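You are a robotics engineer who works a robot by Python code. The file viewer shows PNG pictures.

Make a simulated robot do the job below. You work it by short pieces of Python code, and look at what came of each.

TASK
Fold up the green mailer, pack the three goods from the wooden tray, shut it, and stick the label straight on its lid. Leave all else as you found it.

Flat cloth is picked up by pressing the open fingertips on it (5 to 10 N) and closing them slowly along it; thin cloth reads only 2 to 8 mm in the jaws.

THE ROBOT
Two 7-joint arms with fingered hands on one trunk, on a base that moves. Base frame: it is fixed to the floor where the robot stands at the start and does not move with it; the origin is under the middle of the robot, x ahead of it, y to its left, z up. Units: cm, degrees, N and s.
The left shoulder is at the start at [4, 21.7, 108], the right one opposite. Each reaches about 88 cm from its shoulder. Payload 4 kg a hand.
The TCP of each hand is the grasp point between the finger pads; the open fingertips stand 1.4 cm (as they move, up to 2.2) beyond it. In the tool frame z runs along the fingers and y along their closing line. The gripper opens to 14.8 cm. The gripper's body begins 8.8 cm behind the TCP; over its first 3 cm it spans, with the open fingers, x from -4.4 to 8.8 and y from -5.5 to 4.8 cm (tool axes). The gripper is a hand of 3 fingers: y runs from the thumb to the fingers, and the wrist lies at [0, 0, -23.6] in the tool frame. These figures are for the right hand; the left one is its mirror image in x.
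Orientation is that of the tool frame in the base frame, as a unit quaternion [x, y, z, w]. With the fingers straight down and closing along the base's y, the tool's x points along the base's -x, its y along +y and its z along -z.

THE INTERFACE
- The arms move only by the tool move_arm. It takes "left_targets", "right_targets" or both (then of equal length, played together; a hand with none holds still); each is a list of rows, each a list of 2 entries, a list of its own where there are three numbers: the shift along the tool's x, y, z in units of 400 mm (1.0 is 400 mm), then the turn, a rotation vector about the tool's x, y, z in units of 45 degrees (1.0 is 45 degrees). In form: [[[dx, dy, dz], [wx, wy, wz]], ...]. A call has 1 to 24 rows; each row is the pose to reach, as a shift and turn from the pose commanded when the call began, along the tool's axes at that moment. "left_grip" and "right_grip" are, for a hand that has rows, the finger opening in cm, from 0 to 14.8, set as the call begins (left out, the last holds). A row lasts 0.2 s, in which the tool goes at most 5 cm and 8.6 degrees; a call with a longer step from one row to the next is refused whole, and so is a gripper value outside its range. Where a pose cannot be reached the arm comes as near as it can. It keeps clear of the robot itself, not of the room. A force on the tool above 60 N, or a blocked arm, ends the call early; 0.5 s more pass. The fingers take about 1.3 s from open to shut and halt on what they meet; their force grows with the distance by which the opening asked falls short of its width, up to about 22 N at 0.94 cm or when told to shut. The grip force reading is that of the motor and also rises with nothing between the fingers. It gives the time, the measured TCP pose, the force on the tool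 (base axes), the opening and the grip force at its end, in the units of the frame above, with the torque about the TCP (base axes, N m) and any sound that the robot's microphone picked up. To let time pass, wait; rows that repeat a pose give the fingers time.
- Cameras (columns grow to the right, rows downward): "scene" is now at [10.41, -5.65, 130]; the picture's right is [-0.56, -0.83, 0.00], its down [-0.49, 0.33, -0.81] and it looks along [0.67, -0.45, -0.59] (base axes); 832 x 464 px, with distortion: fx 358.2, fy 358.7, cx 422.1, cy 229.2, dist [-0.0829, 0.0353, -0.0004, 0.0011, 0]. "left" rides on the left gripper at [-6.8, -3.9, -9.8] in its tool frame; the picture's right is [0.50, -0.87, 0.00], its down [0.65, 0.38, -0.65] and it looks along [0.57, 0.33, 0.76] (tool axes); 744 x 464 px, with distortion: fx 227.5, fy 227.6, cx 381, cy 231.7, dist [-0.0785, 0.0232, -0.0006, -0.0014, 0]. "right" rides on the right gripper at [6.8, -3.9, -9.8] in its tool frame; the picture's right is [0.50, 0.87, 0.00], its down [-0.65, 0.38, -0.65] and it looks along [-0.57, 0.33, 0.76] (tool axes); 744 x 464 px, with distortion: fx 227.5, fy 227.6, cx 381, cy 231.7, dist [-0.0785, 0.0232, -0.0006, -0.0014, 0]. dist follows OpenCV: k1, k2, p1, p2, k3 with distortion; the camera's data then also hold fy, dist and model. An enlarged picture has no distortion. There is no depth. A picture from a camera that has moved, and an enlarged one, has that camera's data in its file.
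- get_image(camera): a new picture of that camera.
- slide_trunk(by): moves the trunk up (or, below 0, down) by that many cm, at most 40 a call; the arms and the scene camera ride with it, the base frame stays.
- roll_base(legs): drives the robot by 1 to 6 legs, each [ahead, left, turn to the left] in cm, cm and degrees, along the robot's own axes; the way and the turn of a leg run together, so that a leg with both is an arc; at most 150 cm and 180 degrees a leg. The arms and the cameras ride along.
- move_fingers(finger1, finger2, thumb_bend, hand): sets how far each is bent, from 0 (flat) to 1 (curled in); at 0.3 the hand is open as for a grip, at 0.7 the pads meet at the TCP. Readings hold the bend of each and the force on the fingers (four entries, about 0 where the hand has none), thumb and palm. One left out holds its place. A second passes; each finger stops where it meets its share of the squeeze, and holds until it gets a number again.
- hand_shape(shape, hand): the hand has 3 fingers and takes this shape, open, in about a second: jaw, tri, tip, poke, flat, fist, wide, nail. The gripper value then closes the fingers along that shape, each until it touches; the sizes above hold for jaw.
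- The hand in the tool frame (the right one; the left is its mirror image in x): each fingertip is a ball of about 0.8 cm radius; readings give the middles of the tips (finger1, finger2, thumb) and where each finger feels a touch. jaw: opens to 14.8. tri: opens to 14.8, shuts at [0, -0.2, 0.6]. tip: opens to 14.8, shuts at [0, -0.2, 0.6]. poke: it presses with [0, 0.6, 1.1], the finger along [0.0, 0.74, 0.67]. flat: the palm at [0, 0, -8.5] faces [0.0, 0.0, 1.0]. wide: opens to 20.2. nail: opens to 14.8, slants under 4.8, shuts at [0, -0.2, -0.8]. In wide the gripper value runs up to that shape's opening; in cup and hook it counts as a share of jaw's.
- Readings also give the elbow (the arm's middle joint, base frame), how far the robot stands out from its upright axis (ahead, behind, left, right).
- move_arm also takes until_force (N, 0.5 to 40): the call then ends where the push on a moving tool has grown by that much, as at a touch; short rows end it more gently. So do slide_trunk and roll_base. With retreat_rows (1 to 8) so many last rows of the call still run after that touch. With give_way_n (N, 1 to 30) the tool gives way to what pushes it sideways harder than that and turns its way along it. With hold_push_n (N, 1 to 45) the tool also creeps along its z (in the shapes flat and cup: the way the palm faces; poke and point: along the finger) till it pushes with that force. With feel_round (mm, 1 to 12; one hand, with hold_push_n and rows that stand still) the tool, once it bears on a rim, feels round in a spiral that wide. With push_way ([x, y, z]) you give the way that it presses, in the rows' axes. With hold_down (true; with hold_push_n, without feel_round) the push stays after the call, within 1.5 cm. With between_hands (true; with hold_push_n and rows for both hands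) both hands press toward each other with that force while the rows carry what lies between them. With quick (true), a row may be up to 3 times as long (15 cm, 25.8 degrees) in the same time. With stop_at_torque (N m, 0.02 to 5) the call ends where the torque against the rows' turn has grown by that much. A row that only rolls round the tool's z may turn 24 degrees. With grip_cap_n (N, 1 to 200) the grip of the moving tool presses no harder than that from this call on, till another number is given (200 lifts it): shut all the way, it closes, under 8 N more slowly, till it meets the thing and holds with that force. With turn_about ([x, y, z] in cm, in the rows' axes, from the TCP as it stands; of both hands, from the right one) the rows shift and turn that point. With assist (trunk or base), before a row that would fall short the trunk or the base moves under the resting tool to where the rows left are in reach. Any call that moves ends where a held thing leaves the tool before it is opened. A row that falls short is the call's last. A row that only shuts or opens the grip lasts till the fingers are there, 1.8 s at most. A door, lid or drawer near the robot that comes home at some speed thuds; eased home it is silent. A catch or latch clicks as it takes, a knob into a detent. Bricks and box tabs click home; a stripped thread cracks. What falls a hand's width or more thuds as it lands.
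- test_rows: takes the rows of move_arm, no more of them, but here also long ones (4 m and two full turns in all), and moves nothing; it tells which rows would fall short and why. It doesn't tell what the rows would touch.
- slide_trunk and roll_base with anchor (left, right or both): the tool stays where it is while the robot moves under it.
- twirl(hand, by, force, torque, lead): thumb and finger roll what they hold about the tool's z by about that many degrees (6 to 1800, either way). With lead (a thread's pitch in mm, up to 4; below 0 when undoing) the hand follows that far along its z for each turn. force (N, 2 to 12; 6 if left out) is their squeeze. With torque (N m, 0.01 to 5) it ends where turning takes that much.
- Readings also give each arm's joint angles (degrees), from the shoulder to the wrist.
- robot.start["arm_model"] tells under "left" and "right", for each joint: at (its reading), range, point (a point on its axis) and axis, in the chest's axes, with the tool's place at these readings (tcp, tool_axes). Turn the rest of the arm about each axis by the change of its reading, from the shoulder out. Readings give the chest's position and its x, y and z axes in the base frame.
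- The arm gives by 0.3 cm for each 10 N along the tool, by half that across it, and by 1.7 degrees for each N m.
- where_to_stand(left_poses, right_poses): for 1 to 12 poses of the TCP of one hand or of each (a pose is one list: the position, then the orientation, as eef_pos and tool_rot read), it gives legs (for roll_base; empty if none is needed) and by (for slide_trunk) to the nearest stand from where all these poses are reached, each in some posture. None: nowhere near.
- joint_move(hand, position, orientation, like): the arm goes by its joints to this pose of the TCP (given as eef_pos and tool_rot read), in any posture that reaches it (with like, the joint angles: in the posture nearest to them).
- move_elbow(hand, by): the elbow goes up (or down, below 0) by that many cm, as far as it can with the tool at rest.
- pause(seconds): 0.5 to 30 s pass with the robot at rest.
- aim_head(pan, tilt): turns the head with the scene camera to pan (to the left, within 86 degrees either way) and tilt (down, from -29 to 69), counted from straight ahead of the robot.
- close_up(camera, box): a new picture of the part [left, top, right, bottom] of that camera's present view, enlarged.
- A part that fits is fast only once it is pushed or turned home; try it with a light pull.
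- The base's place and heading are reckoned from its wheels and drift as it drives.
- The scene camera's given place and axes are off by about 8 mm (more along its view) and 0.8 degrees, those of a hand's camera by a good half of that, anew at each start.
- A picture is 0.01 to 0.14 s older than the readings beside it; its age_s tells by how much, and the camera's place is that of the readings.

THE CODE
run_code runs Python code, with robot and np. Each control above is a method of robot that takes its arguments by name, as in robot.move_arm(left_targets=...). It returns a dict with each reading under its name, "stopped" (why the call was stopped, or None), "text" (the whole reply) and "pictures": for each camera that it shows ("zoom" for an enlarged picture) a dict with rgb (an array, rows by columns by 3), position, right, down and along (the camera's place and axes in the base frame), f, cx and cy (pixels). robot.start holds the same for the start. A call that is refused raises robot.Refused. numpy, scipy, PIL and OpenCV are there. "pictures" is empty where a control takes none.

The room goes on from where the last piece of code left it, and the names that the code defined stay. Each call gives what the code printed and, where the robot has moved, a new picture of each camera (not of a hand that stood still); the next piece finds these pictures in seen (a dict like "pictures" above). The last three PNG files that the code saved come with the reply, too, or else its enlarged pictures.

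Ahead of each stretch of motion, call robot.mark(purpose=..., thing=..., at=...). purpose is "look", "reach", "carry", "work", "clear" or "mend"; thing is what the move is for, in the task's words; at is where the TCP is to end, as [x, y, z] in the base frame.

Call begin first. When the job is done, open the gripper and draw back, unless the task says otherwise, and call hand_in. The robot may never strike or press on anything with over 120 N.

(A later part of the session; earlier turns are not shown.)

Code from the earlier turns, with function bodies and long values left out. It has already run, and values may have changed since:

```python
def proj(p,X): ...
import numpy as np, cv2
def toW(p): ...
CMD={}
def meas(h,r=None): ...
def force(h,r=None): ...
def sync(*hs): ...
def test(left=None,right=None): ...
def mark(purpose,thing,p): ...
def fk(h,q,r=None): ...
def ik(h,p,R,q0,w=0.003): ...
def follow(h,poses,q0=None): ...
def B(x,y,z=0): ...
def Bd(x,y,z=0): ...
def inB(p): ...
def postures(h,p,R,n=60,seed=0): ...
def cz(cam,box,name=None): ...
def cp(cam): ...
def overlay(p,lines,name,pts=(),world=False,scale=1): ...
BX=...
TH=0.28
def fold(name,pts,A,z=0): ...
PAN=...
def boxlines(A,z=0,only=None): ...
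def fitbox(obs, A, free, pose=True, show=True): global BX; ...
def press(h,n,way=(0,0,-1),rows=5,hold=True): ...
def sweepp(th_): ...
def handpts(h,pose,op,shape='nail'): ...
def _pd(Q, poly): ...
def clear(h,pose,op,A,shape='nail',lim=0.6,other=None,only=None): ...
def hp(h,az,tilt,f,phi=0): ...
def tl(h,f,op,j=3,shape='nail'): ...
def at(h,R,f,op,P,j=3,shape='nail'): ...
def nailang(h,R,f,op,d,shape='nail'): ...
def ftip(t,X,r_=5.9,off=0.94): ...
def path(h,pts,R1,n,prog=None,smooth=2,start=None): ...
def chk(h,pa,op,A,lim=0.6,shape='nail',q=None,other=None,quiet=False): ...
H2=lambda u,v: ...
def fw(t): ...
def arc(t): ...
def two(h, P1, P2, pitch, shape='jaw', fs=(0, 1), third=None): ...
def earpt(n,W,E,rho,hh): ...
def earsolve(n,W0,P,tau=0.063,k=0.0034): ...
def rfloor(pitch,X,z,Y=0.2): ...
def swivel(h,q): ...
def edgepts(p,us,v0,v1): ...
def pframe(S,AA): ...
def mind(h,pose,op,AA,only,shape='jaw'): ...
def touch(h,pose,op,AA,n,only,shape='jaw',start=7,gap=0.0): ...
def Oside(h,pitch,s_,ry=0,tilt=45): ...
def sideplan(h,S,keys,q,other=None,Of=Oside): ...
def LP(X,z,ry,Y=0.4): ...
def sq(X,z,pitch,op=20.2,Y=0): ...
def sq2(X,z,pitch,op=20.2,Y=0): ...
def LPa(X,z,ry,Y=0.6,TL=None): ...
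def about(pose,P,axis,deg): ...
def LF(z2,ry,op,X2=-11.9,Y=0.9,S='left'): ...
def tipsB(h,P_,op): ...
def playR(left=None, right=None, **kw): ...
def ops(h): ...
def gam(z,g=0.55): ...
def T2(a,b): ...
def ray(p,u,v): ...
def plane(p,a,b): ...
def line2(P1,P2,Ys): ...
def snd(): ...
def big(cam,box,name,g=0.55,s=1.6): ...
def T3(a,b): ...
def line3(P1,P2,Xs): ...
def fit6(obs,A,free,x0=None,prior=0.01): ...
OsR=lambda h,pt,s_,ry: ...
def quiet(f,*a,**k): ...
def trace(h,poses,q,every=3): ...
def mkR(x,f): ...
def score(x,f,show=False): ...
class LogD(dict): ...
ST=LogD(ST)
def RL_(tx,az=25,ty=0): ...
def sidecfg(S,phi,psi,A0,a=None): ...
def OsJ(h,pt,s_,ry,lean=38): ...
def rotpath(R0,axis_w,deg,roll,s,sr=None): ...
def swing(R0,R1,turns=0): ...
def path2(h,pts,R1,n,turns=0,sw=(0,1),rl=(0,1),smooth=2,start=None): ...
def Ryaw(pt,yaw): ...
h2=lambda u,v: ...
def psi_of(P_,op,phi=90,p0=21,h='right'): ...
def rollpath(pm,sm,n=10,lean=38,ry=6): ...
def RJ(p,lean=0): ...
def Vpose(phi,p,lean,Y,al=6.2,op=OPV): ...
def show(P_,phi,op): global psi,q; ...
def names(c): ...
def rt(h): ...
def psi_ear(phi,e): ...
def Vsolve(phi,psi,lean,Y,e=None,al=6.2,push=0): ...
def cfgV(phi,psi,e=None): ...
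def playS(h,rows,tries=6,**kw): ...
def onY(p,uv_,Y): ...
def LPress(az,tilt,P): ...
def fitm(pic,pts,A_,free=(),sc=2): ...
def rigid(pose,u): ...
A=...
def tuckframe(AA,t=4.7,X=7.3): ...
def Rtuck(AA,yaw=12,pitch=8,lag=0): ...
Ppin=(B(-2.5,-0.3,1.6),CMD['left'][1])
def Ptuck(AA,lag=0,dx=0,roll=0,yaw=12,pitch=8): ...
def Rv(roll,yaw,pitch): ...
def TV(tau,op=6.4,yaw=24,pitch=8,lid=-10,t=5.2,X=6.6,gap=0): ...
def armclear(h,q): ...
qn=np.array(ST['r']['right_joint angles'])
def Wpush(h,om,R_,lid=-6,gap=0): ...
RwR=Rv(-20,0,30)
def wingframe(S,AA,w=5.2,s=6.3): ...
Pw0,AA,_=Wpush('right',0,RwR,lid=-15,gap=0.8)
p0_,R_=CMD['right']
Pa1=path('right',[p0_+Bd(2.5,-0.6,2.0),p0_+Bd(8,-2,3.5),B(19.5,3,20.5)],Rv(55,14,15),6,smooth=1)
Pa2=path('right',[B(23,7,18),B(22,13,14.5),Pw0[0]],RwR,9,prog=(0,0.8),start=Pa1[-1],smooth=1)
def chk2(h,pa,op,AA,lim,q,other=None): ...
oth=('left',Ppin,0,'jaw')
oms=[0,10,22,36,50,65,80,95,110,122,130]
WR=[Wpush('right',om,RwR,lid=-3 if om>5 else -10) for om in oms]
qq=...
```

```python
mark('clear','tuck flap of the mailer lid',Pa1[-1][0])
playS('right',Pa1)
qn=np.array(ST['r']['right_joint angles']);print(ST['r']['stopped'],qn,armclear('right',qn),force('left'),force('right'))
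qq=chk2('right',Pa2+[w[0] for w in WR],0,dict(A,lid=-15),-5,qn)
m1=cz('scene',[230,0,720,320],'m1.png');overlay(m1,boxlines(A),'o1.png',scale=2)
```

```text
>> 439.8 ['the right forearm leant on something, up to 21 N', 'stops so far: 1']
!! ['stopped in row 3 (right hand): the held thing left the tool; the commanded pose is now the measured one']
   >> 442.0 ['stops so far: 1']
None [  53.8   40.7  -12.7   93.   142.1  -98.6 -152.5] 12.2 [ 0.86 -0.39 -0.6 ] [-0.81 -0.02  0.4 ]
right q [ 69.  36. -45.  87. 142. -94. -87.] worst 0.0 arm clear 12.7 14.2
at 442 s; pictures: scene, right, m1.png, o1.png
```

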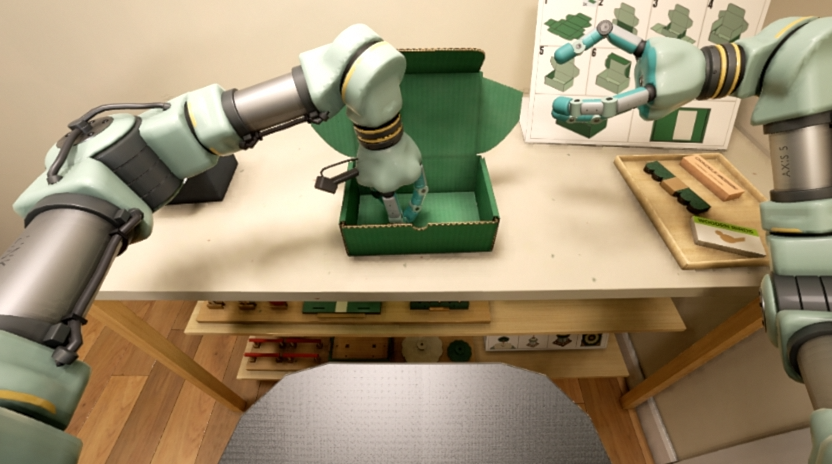

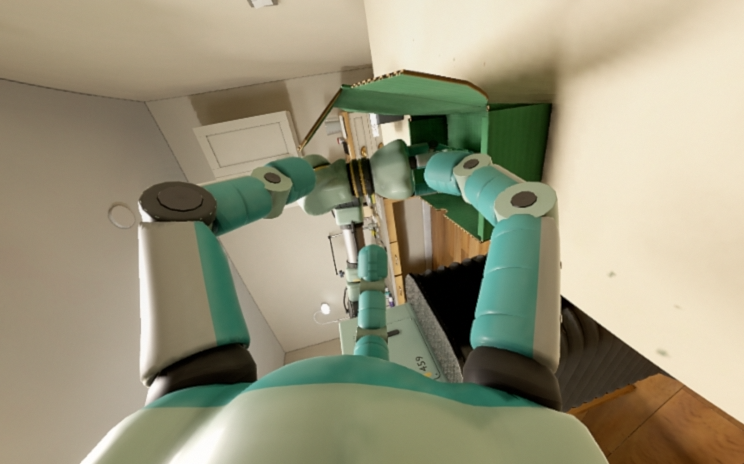

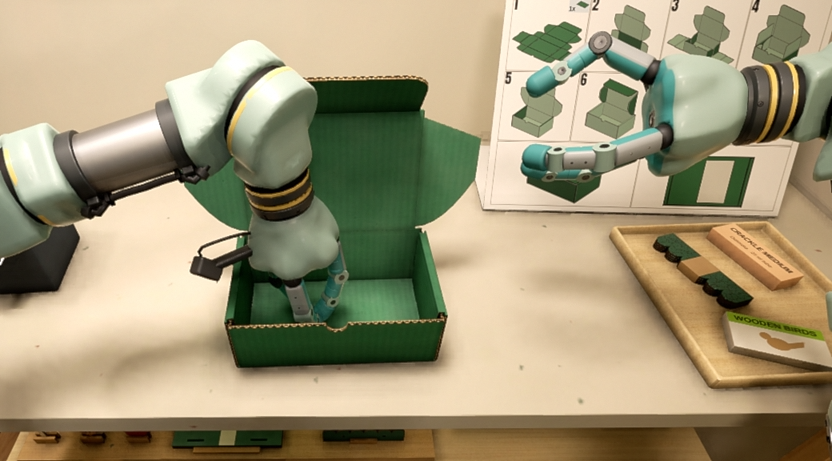

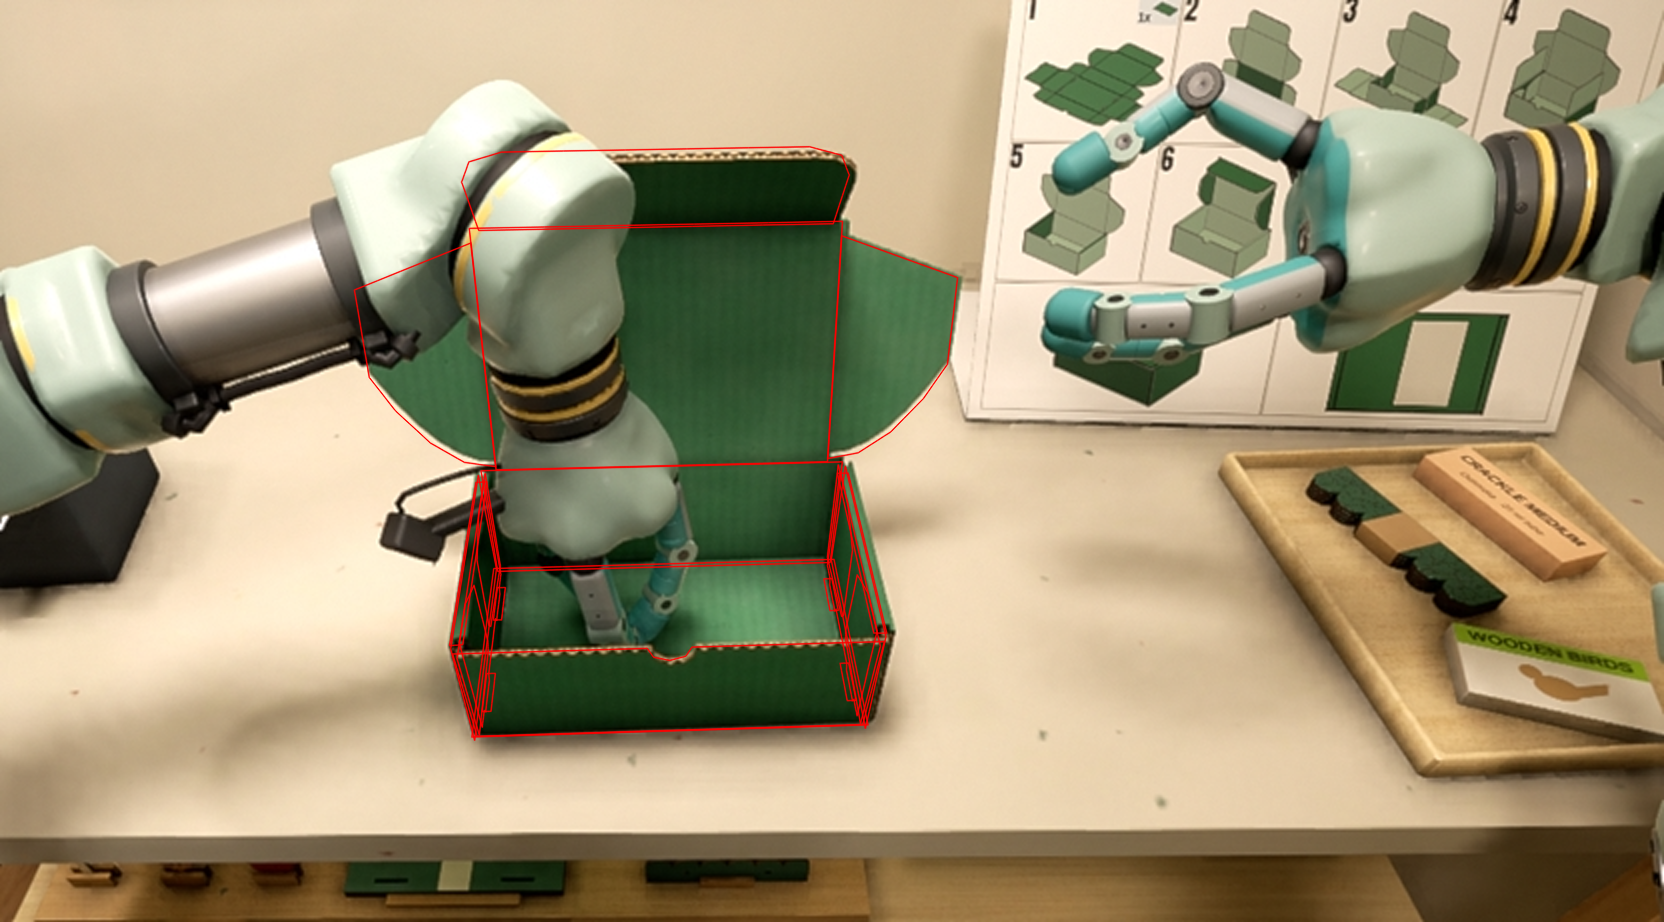

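```python
rp=cp('right')
obs=[(m1,p,xy,h2(*uv_)) for p,xy,uv_ in [('F',(-10.6,-14.02),(455,653)),('F',(10.6,-14.02),(886,640)),('base',(-10.85,-6.7),(475,733)),('base',(10.85,-6.7),(870,719)),('lid',(9.72,27.1),(848,221)),('B',(10.6,14.1),(846,460)),('wR',(16.15,24.2),(961,277)),('tuck',(7.0,33.8),(815,155))]]
obs+=[(rp,'lid',(9.72,27.1),(341,87)),(rp,'wR',(16.15,24.2),(405,71)),(rp,'tuck',(7.0,33.8),(301,152)),(rp,'base',(10.85,6.7),(551,104))]
A=fitbox(obs,A,['lid','tuck','wR'])
sync('left')
mark('work','base of the green mailer',CMD['left'][0])
press('left',22,rows=5);print(force('left'),inB(meas('left')[0]).round(2))
Pw0,AA,_=Wpush('right',0,Rv(-20,0,30),lid=A['lid']-1,gap=0.8)
Pa2=path('right',[B(23,7,18),B(22,13,14.5),Pw0[0]],Pw0[1],9,prog=(0,0.8),smooth=1)
qq=chk2('right',Pa2,[6,4,2]+[0]*6,A,1.2,qn,oth)
mark('reach','right wing of the mailer lid',Pw0[0])
playS('right',Pa2,rg=0)
qn=np.array(ST['r']['right_joint angles']);print(ST['r']['stopped'],qn,armclear('right',qn),force('left'),force('right'),ST['r']['right_bend'])
```

```text
pose [ 0.22 41.55  2.28] {'lid': -7.8, 'tuck': 53.4, 'wR': -2.6} res [0.11 0.16 0.07 0.07 0.12 0.24 0.06 0.04 0.5  0.12 0.14 0.32]
   >> 443.1 ['stops so far: 1']
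[-1.5  -0.85 22.  ] [-2.52 -0.47  1.56]
  r 7 [16.8 12.5 13.1] 0.0 {'f2>wR': (1.12, 'mid')}
  r 8 [15.4 12.3 12.8] 0.0 {'f1>wR': (0.89, 'dist'), 'f2>wR': (0.7, 'mid')}
right q [  78.   27.  -46.   44.  153. -116. -104.] worst 0.0 arm clear 12.8 18.2
   >> 446.9 ['stops so far: 1']
None [  75.8   26.   -37.8   46.4  148.4 -120.2  -99.3] 17.2 [-2.16 -2.39 23.1 ] [-0.29  1.04  0.3 ] [0.71, 0.71, 0.71]
at 447 s; pictures: scene, right
```

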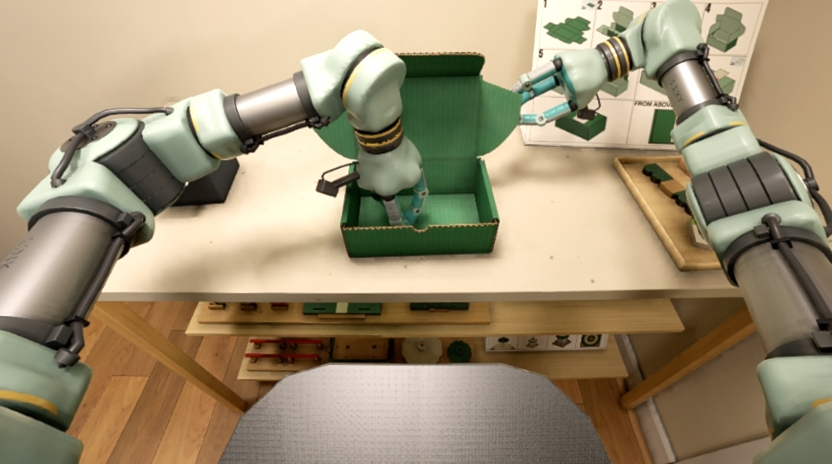

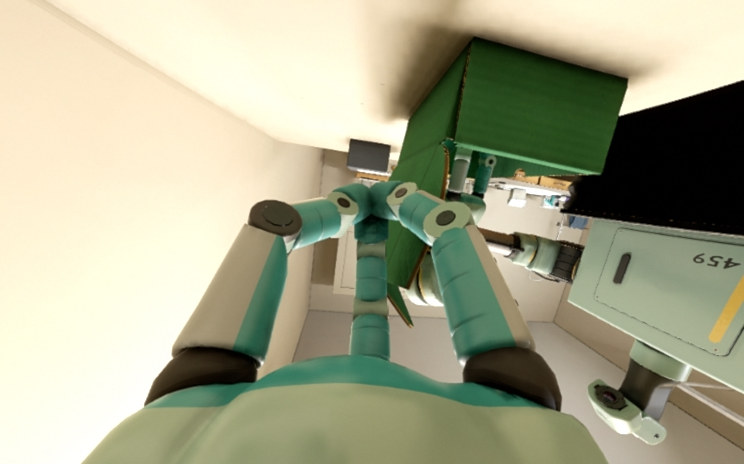

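```python
RwR=Rv(-20,0,30)
WR=[Wpush('right',om,RwR,lid=0 if om>5 else -7)[0] for om in oms]
mark('work','right wing of the mailer lid',WR[-1][0])
playS('right',WR[:6])
print(ST['r']['stopped'],force('left'),force('right'),ST['r']['right_finger forces'],ST['r']['right_bend'])
m1=cz('scene',[330,20,600,270],'m1.png');overlay(m1,boxlines(dict(A,lid=0,wR=65)),'o1.png',scale=1)
```

```text
>> 448.5 ['stops so far: 1']
None [-2.67 -1.53 22.  ] [ 2.03  1.09 -0.5 ] [0.0, 0.0, 0.1, 0.1, 0.0, 0.0] [0.71, 0.71, 0.71]
at 449 s; pictures: scene, right, m1.png, o1.png
```

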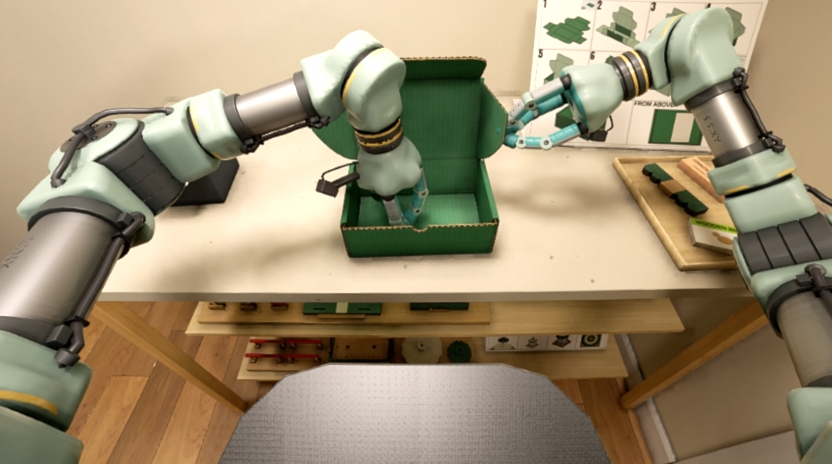

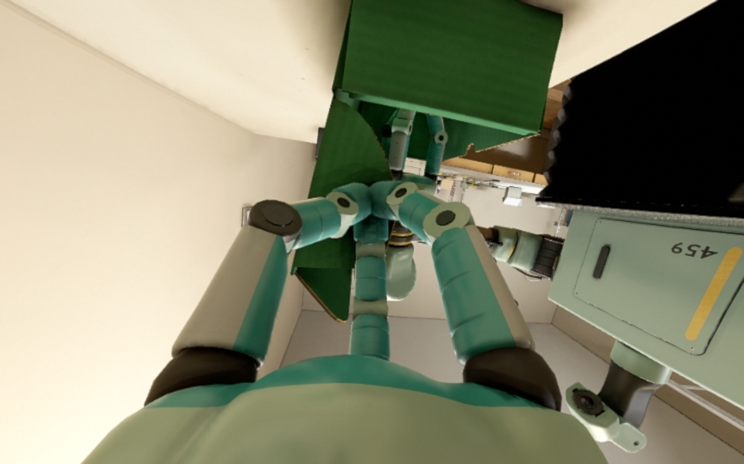

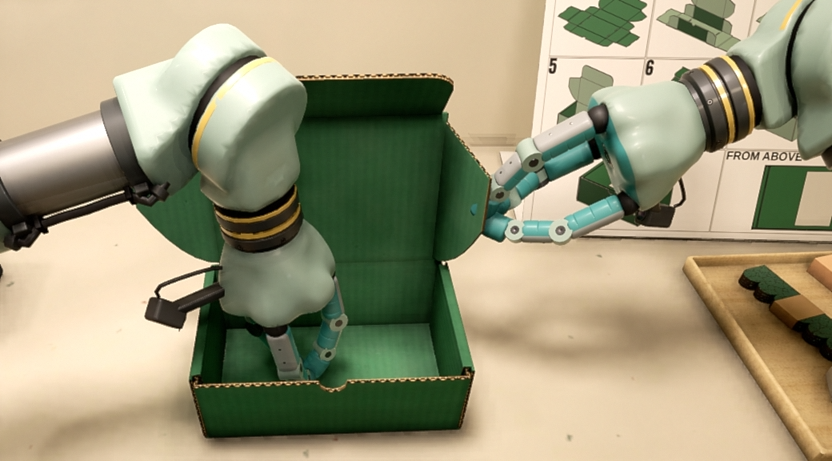

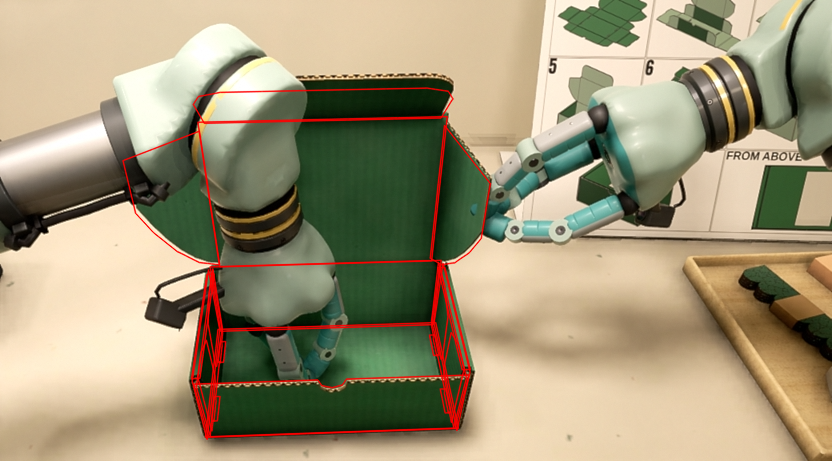

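```python
print(A,BX)
print(oms)
for w in WR: print(np.round(inB(w[0]),2) if isinstance(w,(tuple,list)) else w)
m1=cz('scene',[230,0,720,320],'m1.png')
```

```text
{'B': 84.5, 'lid': -7.8, 'wR': -2.6, 'tuck': 53.4, 'eBL': 90, 'eBR': 90, 'wL': 0, 'F': 86.0, 'eFR': 90, 'eFL': 90, 'sL': 90, 'aL': 88, 'bL': 92, 'sR': 90, 'aR': 88, 'bR': 92} {'c': array([ 0.22, 41.55, 85.3 ]), 'a': np.float64(2.284078271628027)}
[0, 10, 22, 36, 50, 65, 80, 95, 110, 122, 130]
[15.44 11.24 13.13]
[15.7   9.06 13.7 ]
[15.66  7.56 13.84]
[15.3   6.14 13.98]
[14.65  4.94 14.09]
[13.69  3.9  14.19]
[12.48  3.15 14.27]
[11.09  2.74 14.3 ]
[ 9.63  2.73 14.31]
[ 8.53  2.97 14.28]
[ 7.92  3.2  14.26]
at 449 s; pictures: m1.png
```

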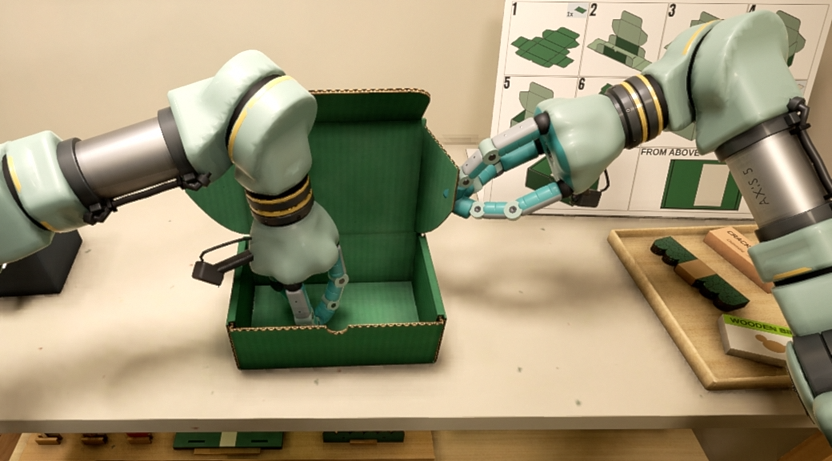

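```python
z1=cz('scene',[460,70,560,160],'z1.png')
z2=cz('scene',[510,0,730,140],'z2.png')
r=robot.get_image(camera='right')
from PIL import Image
Image.fromarray(r['pictures']['right']['rgb']).resize((1488,928)).save('r.png')
print(rt('right'))
for w in WR: print(np.round(inB(w[0]),2))
print(force('right'),force('left'))
```

```text
[[13.43, 3.58, 13.58], [12.78, 4.0, 14.41], [13.43, 4.62, 13.79]]
[15.44 11.24 13.13]
[15.7   9.06 13.7 ]
[15.66  7.56 13.84]
[15.3   6.14 13.98]
[14.65  4.94 14.09]
[13.69  3.9  14.19]
[12.48  3.15 14.27]
[11.09  2.74 14.3 ]
[ 9.63  2.73 14.31]
[ 8.53  2.97 14.28]
[ 7.92  3.2  14.26]
[ 2.03  1.09 -0.5 ] [-2.67 -1.53 22.  ]
at 449 s; pictures: z1.png, z2.png, r.png
```

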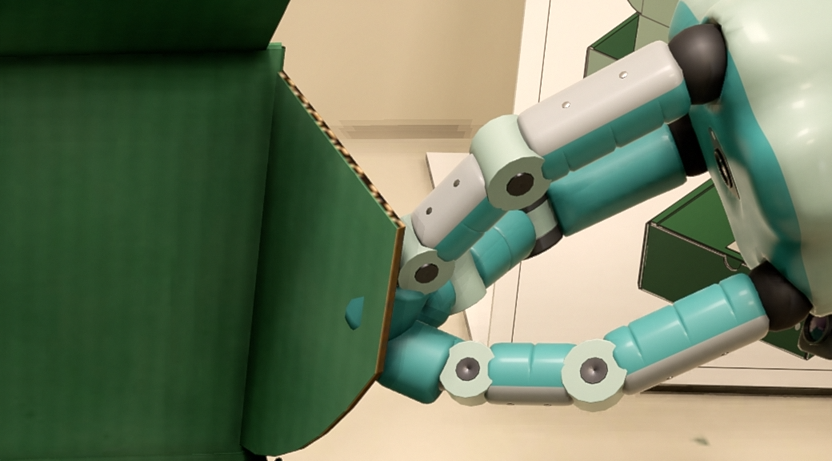

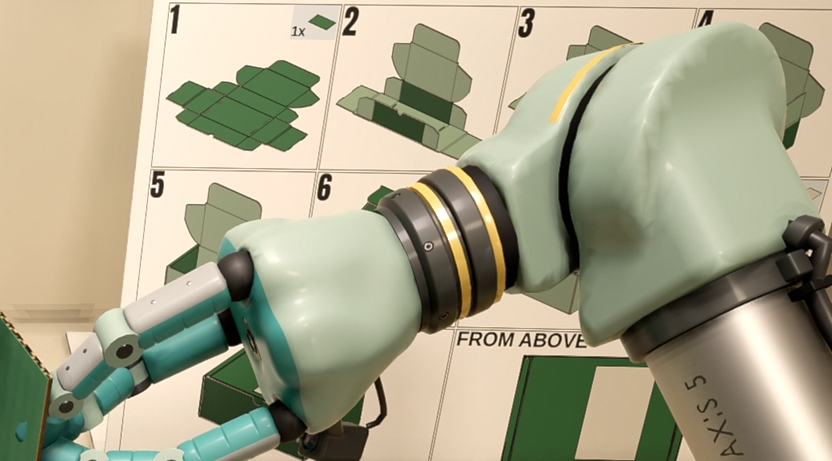

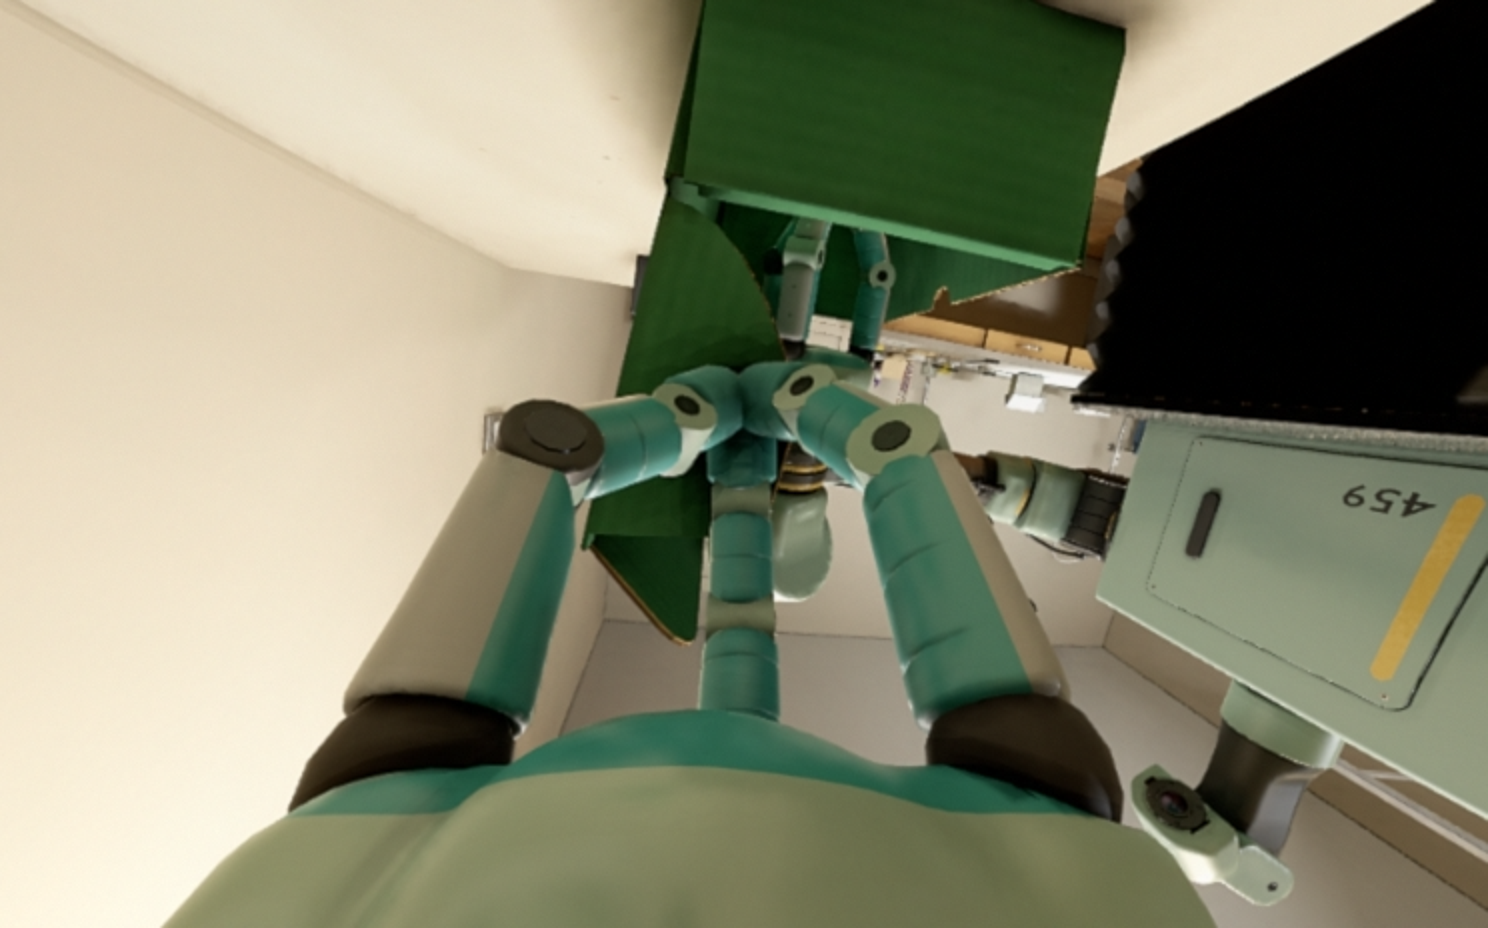

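```python
print(np.round(Rv(-20,0,30).as_matrix() if hasattr(Rv(-20,0,30),'as_matrix') else Rv(-20,0,30),2))
print(np.round(Rv(-20,30,30).as_matrix() if hasattr(Rv(-20,0,30),'as_matrix') else Rv(-20,30,30),2))
print(type(CMD['right']),CMD['right'])
print(ST['r'].keys())
import dis
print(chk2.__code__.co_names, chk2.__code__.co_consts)
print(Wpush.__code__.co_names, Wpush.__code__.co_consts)
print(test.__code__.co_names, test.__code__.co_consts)
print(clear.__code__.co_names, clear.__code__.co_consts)
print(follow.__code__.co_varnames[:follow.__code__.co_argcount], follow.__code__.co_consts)
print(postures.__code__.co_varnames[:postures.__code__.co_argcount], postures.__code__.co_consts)
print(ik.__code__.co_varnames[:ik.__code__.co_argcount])
```

```text
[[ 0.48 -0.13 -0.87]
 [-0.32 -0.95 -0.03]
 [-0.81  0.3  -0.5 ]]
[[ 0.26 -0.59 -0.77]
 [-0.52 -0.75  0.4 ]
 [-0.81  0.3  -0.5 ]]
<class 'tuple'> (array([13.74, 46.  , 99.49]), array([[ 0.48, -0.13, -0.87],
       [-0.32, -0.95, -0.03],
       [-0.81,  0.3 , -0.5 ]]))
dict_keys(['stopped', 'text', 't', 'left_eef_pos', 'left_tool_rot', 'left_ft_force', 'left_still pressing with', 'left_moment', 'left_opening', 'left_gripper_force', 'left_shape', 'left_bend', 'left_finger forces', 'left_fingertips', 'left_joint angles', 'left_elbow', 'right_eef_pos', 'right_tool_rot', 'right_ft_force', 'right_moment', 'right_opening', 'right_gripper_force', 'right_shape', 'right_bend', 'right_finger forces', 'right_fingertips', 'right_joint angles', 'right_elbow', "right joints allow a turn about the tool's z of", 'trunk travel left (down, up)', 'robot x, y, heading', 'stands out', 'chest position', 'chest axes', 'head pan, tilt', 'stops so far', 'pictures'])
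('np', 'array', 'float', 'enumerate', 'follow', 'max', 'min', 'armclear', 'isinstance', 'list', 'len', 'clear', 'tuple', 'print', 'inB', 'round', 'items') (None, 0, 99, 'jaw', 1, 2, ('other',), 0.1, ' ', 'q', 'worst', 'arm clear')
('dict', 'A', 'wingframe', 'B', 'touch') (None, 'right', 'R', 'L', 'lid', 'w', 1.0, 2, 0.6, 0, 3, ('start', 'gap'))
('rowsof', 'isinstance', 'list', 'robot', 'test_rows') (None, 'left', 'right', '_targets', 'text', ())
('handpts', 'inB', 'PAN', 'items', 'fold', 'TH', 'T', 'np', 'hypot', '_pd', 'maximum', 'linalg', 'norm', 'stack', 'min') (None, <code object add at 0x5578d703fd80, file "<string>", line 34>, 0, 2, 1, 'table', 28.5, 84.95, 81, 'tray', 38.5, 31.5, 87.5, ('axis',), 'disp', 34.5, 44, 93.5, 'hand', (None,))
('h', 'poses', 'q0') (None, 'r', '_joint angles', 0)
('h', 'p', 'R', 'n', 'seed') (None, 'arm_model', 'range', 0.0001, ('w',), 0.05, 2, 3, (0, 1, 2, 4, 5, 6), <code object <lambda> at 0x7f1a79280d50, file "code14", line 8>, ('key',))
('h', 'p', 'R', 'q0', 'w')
at 449 s; pictures: none, as the robot has not moved
```

```python
q0=ST['r']['right_joint angles']; print(q0)
Lp=meas('left')
def tryarc(yaws,omsx,roll=-20,pitch=30):
    P=[];AAs=[]
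    for om,yw in zip(omsx,yaws):
        rl=roll if np.isscalar(roll) else roll[len(P)]
        pt=pitch if np.isscalar(pitch) else pitch[len(P)]
        pose,AA,dd=Wpush('right',om,Rv(rl,yw,pt))
        P.append(pose);AAs.append(AA)
        print(om,yw,np.round(inB(pose[0]),2),np.round(dd,2))
    return P,AAs
omx=[80,95,110,125,140,152,163,172]
yw=[6,13,20,27,34,41,47,52]
P,AAs=tryarc(yw,omx)
try:
    chk2('right',P,0,AAs,0.8,q0,other=None)
except Exception as e: print('E',e)
print(test(right=P))
```

```text
[65.4, 36.6, -35.1, 81.4, 146.7, -107.7, -86.1]
Traceback (most recent call last):
  File "code292", line 15, in <module>
    P,AAs=tryarc(yw,omx)
          ~~~~~~^^^^^^^^
  File "code292", line 11, in tryarc
    print(om,yw,np.round(inB(pose[0]),2),np.round(dd,2))
                                         ~~~~~~~~^^^^^^
ValueError: setting an array element with a sequence. The requested array has an inhomogeneous shape after 1 dimensions. The detected shape was (3,) + inhomogeneous part.
at 449 s; pictures: none, as the robot has not moved
```

```python
def tryarc(yaws,omsx,roll=-20,pitch=30,show=True):
    P=[];AAs=[]
    for om,yw in zip(omsx,yaws):
        rl=roll if np.isscalar(roll) else roll[len(P)]
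        pt=pitch if np.isscalar(pitch) else pitch[len(P)]
        pose,AA,dd=Wpush('right',om,Rv(rl,yw,pt))
        P.append(pose);AAs.append(AA)
        if show: print(om,yw,np.round(inB(pose[0]),2),dd)
    return P,AAs
P,AAs=tryarc(yw,omx)
try:
    chk2('right',P,0,AAs,0.8,q0,other=None)
except Exception as e: print('E',e)
print(test(right=P))
print(PAN.keys())
for k in ['wR','lid','tuck']: print(k,PAN[k])
```

```text
80 6 [12.5   3.83 14.67] (-0.0, 'f2>wR', (-0.0, 'tip', 'out'))
95 13 [11.11  3.36 14.76] (0.0, 'f2>wR', (0.0, 'tip', 'out'))
110 20 [ 9.64  3.27 14.76] (0.0, 'f2>wR', (0.0, 'tip', 'out'))
125 27 [ 8.21  3.56 14.69] (-0.0, 'f2>wR', (-0.0, 'tip', 'out'))
140 34 [ 6.92  4.22 14.54] (-0.0, 'f2>wR', (-0.0, 'tip', 'out'))
152 41 [ 6.06  4.95 14.39] (0.0, 'f2>wR', (0.0, 'tip', 'out'))
163 47 [ 5.45  5.69 14.23] (-0.0, 'f3>wR', (-0.0, 'tip', 'out'))
172 52 [ 5.06  6.34 14.09] (0.0, 'f3>wR', (0.0, 'tip', 'out'))
  r 0 [12.5  3.8 14.7] 0.0 {'f1>wR': (0.54, 'tip'), 'f2>wR': (-0.0, 'tip'), 'f3>wR': (0.78, 'tip')}
  r 1 [11.1  3.4 14.8] 0.0 {'f1>wR': (0.56, 'tip'), 'f2>wR': (0.0, 'tip'), 'f3>wR': (0.64, 'tip')}
  r 2 [ 9.6  3.3 14.8] 0.0 {'f1>wR': (0.57, 'tip'), 'f2>wR': (0.0, 'tip'), 'f3>wR': (0.48, 'tip')}
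  r 3 [ 8.2  3.6 14.7] 0.0 {'f1>wR': (0.57, 'tip'), 'f2>wR': (-0.0, 'tip'), 'f3>wR': (0.3, 'tip')}
  r 4 [ 6.9  4.2 14.5] 0.0 {'f1>wR': (0.57, 'tip'), 'f2>wR': (-0.0, 'tip'), 'f3>wR': (0.13, 'tip')}
  r 5 [ 6.1  4.9 14.4] 0.0 {'f1>wR': (0.57, 'tip'), 'f2>wR': (0.0, 'tip'), 'f3>wR': (0.03, 'tip')}
  r 6 [ 5.4  5.7 14.2] 0.0 {'f1>wR': (0.64, 'tip'), 'f2>wR': (0.08, 'tip'), 'f3>wR': (-0.0, 'tip')}
  r 7 [ 5.1  6.3 14.1] 0.0 {'f3>lid': (0.62, 'tip'), 'f1>wR': (0.73, 'tip'), 'f2>wR': (0.17, 'tip'), 'f3>wR': (0.0, 'tip')}
right q [ 59.  29. -39. 121.  78. -94. -16.] worst 0.0 arm clear 9.2 9.2
every row is in reach
right fingertips at the last pose, as now bent (base frame): [[70.9, -58.7, 98.9], [71.6, -58.5, 99.6], [71.7, -59.4, 99.1]]
dict_keys(['base', 'F', 'B', 'lid', 'tuck', 'eFL', 'eBL', 'wL', 'sL', 'aL', 'bL', 'eFR', 'eBR', 'wR', 'sR', 'aR', 'bR'])
wR [(9.72, 14.3), (11.5, 14.6), (13.3, 15.8), (15, 17.7), (16.15, 19.6), (16.15, 24.2), (9.72, 26.4)]
lid [(9.72, 14.1), (9.72, 27.1), (-9.72, 27.1), (-9.72, 14.1)]
tuck [(9.25, 27.1), (9.25, 31.5), (8.6, 33.1), (7, 33.8), (-7, 33.8), (-8.6, 33.1), (-9.25, 31.5), (-9.25, 27.1)]
at 449 s; pictures: scene
```

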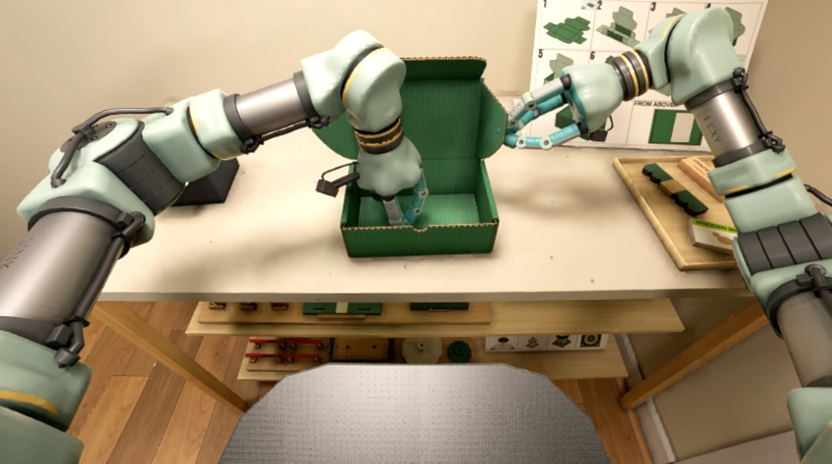

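```python
lids=[-1,-4,-7,-9,-11,-12,-13,-13]
pit=[31,32,33,34,35,36,36,36]
P=[];AAs=[]
for om,y_,l_,p_ in zip(omx,yw,lids,pit):
    pose,AA,dd=Wpush('right',om,Rv(-20,y_,p_),l_)
    P.append(pose);AAs.append(AA); print(om,np.round(inB(pose[0]),2))
res=follow('right',P,q0)
print(type(res),res[0] if isinstance(res,list) else res)
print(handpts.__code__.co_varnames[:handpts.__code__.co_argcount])
```

```text
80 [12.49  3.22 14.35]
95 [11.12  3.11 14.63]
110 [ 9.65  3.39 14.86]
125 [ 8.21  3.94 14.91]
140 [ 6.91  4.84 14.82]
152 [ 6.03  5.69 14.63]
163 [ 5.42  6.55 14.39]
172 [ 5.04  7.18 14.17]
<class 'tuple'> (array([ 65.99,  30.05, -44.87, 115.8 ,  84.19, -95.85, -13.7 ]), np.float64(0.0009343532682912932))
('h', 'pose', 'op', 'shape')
at 449 s; pictures: none, as the robot has not moved
```

```python
def hpts(h,pose,op,shape='jaw'):
    return handpts(h,pose,op,shape)
hp0=handpts('left',meas('left'),0,'jaw')
print(type(hp0),len(hp0)); print([ (type(x), getattr(x,'shape',None)) for x in hp0][:5])
q=q0
for p_ in P:
    q,e=follow('right',[p_],q)
    print(np.round(q),round(float(e),2),round(float(armclear('right',q)),1), clear('right',p_,0,AAs[0],'jaw',6,other=hp0).get('body>hand'), {k:v for k,v in clear('right',p_,0,AAs[0],'jaw',8,other=hp0).items() if 'hand' in k})
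```

```text
<class 'tuple'> 3
[(<class 'numpy.ndarray'>, (50, 3)), (<class 'numpy.ndarray'>, (50,)), (<class 'list'>, None)]
Traceback (most recent call last):
  File "code295", line 9, in <module>
    print(np.round(q),round(float(e),2),round(float(armclear('right',q)),1), clear('right',p_,0,AAs[0],'jaw',6,other=hp0).get('body>hand'), {k:v for k,v in clear('right',p_,0,AAs[0],'jaw',8,other=hp0).items() if 'hand' in k})
                                                                             ~~~~~^^^^^^^^^^^^^^^^^^^^^^^^^^^^^^^^^^^^^^^
ValueError: too many values to unpack (expected 2)
at 449 s; pictures: none, as the robot has not moved
```

```python
def handgap(pa,opa,pb,opb,ha='right',hb='left'):
    a=handpts(ha,pa,opa,'jaw'); b=handpts(hb,pb,opb,'jaw')
    d=np.linalg.norm(a[0][:,None]-b[0][None],axis=2)-a[1][:,None]-b[1][None]
    i,j=np.unravel_index(d.argmin(),d.shape)
    return round(float(d.min()),1),a[2][i],b[2][j]
q=q0
for p_ in P:
    q,e=follow('right',[p_],q)
    print(np.round(q),round(float(e),2),round(float(armclear('right',q)),1), handgap(p_,0,meas('left'),0))
print(hp0[2])
```

```text
[  63.   38.  -34.   89.  139. -101.  -81.] 0.0 13.1 (10.0, 'f2tip', 'palm')
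[ 62.  39. -33.  97. 130. -94. -73.] 0.0 12.9 (8.8, 'f2tip', 'palm')
[ 62.  38. -34. 103. 120. -90. -63.] 0.0 12.7 (7.6, 'f2tip', 'palm')
[ 62.  37. -36. 108. 111. -88. -52.] 0.0 12.5 (6.4, 'f1tip', 'palm')
[ 63.  35. -39. 111. 102. -89. -41.] 0.0 12.4 (5.4, 'f1dist', 'palm')
[ 65.  34. -41. 113.  95. -91. -30.] 0.0 12.4 (4.6, 'f1dist', 'palm')
[ 65.  32. -43. 115.  89. -93. -21.] 0.0 12.2 (4.1, 'f1mid', 'palm')
[ 66.  30. -45. 116.  84. -96. -14.] 0.0 12.1 (3.6, 'f1mid', 'palm')
['f1prox', 'f1prox', 'f1prox', 'f1prox', 'f1prox', 'f1mid', 'f1mid', 'f1mid', 'f1mid', 'f1dist', 'f1dist', 'f1dist', 'f1tip', 'palm', 'palm', 'f2prox', 'f2prox', 'f2prox', 'f2prox', 'f2prox', 'f2mid', 'f2mid', 'f2mid', 'f2mid', 'f2dist', 'f2dist', 'f2dist', 'f2tip', 'palm', 'palm', 'f3prox', 'f3prox', 'f3prox', 'f3prox', 'f3prox', 'f3mid', 'f3mid', 'f3mid', 'f3mid', 'f3dist', 'f3dist', 'f3dist', 'f3tip', 'palm', 'palm', 'palm', 'palm', 'wrist', 'wrist', 'cam']
at 449 s; pictures: none, as the robot has not moved
```

```python
mark('work','right wing of the green mailer',P[5][0])
r=playS('right',P[:6],until_force=5)
print(r['stopped'] if r else None, force('right'),force('left'),np.round(inB(meas('right')[0]),2),rt('right'))
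m1=cz('scene',[330,20,600,260],'m1.png')
```

```text
>> 452.5 ['stops so far: 1']
None [ 0.5  -0.96  0.5 ] [-1.7  -0.83 22.2 ] [ 6.05  5.72 14.76] [[5.64, 5.58, 14.05], [5.36, 6.38, 14.81], [6.31, 6.38, 14.27]]
at 452 s; pictures: scene, right, m1.png
```

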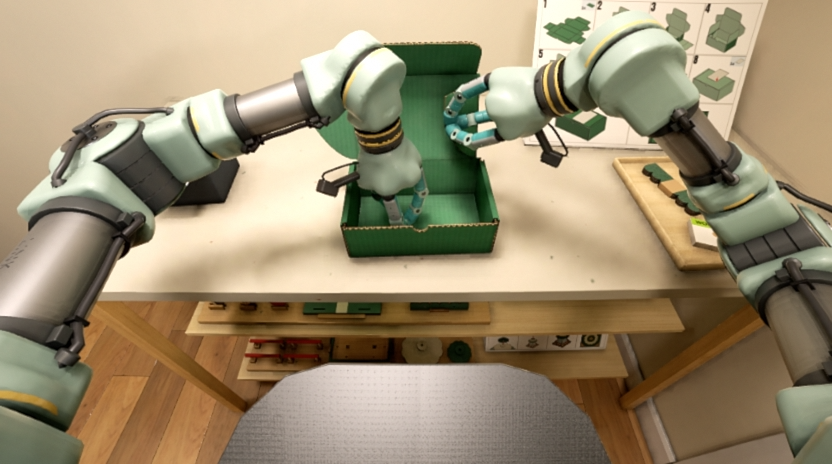

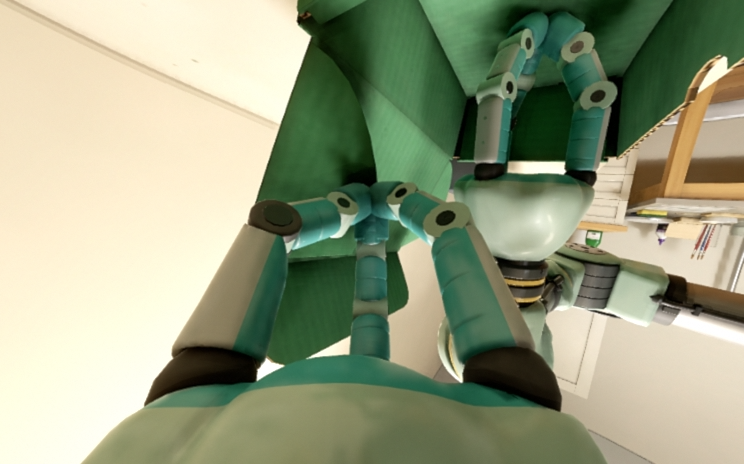

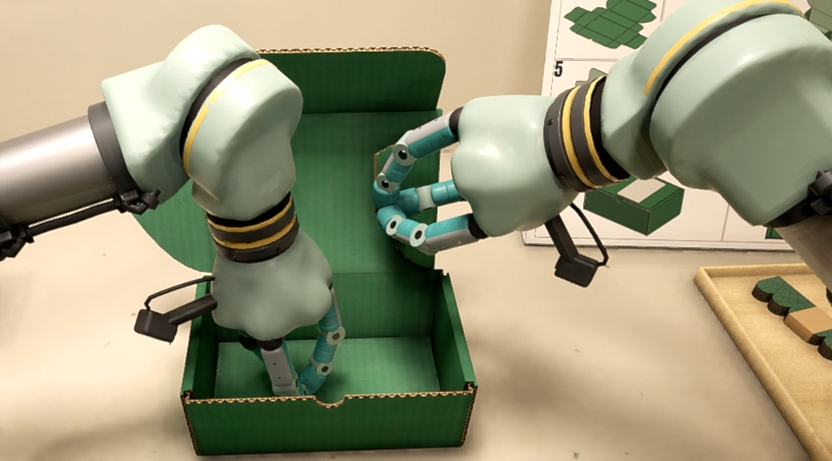

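```python
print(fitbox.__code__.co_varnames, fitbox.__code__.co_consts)
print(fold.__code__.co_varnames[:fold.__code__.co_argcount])
z1=cz('scene',[430,30,510,170],'z1.png')
rb=big('right',[230,0,480,370],'r.png',0.7,3)
```

```text
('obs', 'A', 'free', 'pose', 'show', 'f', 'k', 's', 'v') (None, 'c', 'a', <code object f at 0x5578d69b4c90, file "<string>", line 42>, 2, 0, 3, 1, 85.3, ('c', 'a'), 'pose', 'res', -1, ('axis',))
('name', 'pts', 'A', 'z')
at 452 s; pictures: z1.png
```

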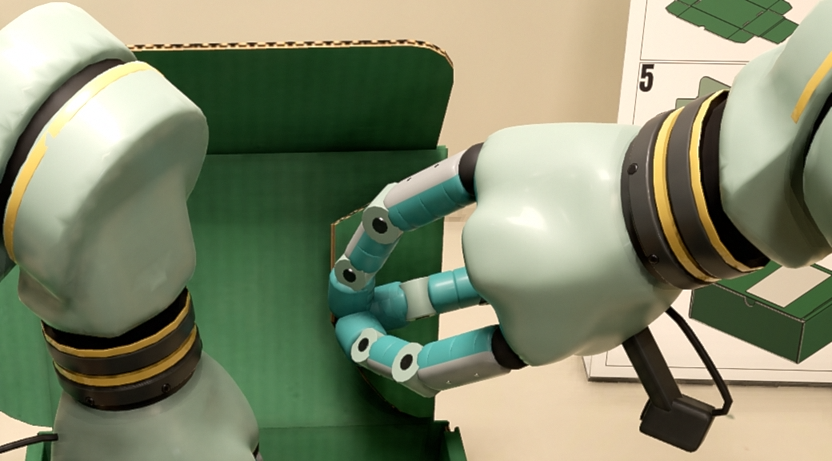

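```python
from scipy.optimize import least_squares
def fpt(name,xy,AA,z=0):
    p=fold(name,np.array([xy],float),AA,z)
    return np.asarray(p)[0]
print(fpt('lid',(9.72,27.1),A), B(9.72,10.3,20))
def fitA(obs,AA,free):
    def f(x):
        a=dict(AA); a.update(dict(zip(free,x)))
        out=[]
        for pic,name,xy,uv in obs:
            out+=list(np.ravel(proj(pic,fpt(name,xy,a)))[:2]-np.array(uv))
        return out
    s=least_squares(f,[AA[k] for k in free])
    a=dict(AA); a.update({k:round(float(v),1) for k,v in zip(free,s.x)})
    print({k:a[k] for k in free},'res',np.round(s.fun,1))
    return a
try:
    A1=fitA([(z1,'lid',(9.72,27.1),(446,147)),(z1,'wR',(16.15,24.2),(333,223)),(z1,'tuck',(7,33.8),(415,43))],dict(A,wR=130),['lid','wR','tuck'])
except Exception as e:
    import traceback; traceback.print_exc()
```

```text
[ 9.72 10.26 19.91] [  9.52  52.23 105.3 ]
{'lid': -85.4, 'wR': 94.7, 'tuck': 11.9} res [ -85.6 1235.7   26.2 1184.8  -87.  1255.3]
at 452 s; pictures: none, as the robot has not moved
```

```python
def fpt(name,xy,AA,z=0):
    return B(*np.asarray(fold(name,np.array([xy],float),AA,z))[0])
A1=fitA([(z1,'lid',(9.72,27.1),(446,147)),(z1,'wR',(16.15,24.2),(333,223)),(z1,'tuck',(7,33.8),(415,43))],dict(A,wR=130),['lid','wR','tuck'])
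overlay(z1,boxlines(A1),'o.png',1)
```

```text
{'lid': -15.3, 'wR': 147.4, 'tuck': 48.5} res [-1.6  2.2 -0.7  4.3 -8.6  0.7]
Traceback (most recent call last):
  File "code300", line 5, in <module>
    overlay(z1,boxlines(A1),'o.png',1)
    ~~~~~~~^^^^^^^^^^^^^^^^^^^^^^^^^^^
  File "code31", line 22, in overlay
    for X in pts:
             ^^^
TypeError: 'int' object is not iterable
at 452 s; pictures: none, as the robot has not moved
```

```python
P2=[]
for om,y_,l_ in [(158,46,-16.5),(167,51,-18),(175,55,-19.5)]:
    pose,AA,dd=Wpush('right',om,Rv(-20,y_,36),l_)
    P2.append(pose); print(om,np.round(inB(pose[0]),2),handgap(pose,0,meas('left'),0),clear('right',pose,0,AA,'jaw',0.8))
mark('work','right wing of the green mailer',P2[-1][0])
r=playS('right',P2,until_force=4)
print(r['stopped'] if r else None, force('right'),force('left'),np.round(inB(meas('right')[0]),2),rt('right'))
z1=cz('scene',[430,30,510,170],'z1.png')
```

```text
158 [ 5.66  6.65 14.54] (4.4, 'f1mid', 'palm') {'f1>wR': (0.5, 'tip', 'out'), 'f2>wR': (0.04, 'tip', 'out'), 'f3>wR': (-0.0, 'tip', 'out')}
167 [ 5.22  7.42 14.28] (4.0, 'f1mid', 'palm') {'f1>wR': (0.57, 'tip', 'out'), 'f2>wR': (0.15, 'tip', 'out'), 'f3>wR': (-0.0, 'tip', 'out')}
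175 [ 4.93  8.14 14.  ] (3.4, 'f1mid', 'palm') {'f2>lid': (0.75, 'tip', 'in'), 'f3>lid': (0.38, 'tip', 'in'), 'f1>wR': (0.64, 'tip', 'out'), 'f2>wR': (0.26, 'tip', 'out'), 'f3>wR': (-0.0, 'tip', 'out')}
   >> 454.2 ['stops so far: 1']
None [ 0.28 -1.14  0.9 ] [-1.11 -0.99 22.2 ] [ 4.62  8.07 14.15] [[4.05, 7.99, 13.5], [4.0, 8.71, 14.18], [5.02, 8.65, 13.66]]
at 454 s; pictures: scene, right, z1.png
```

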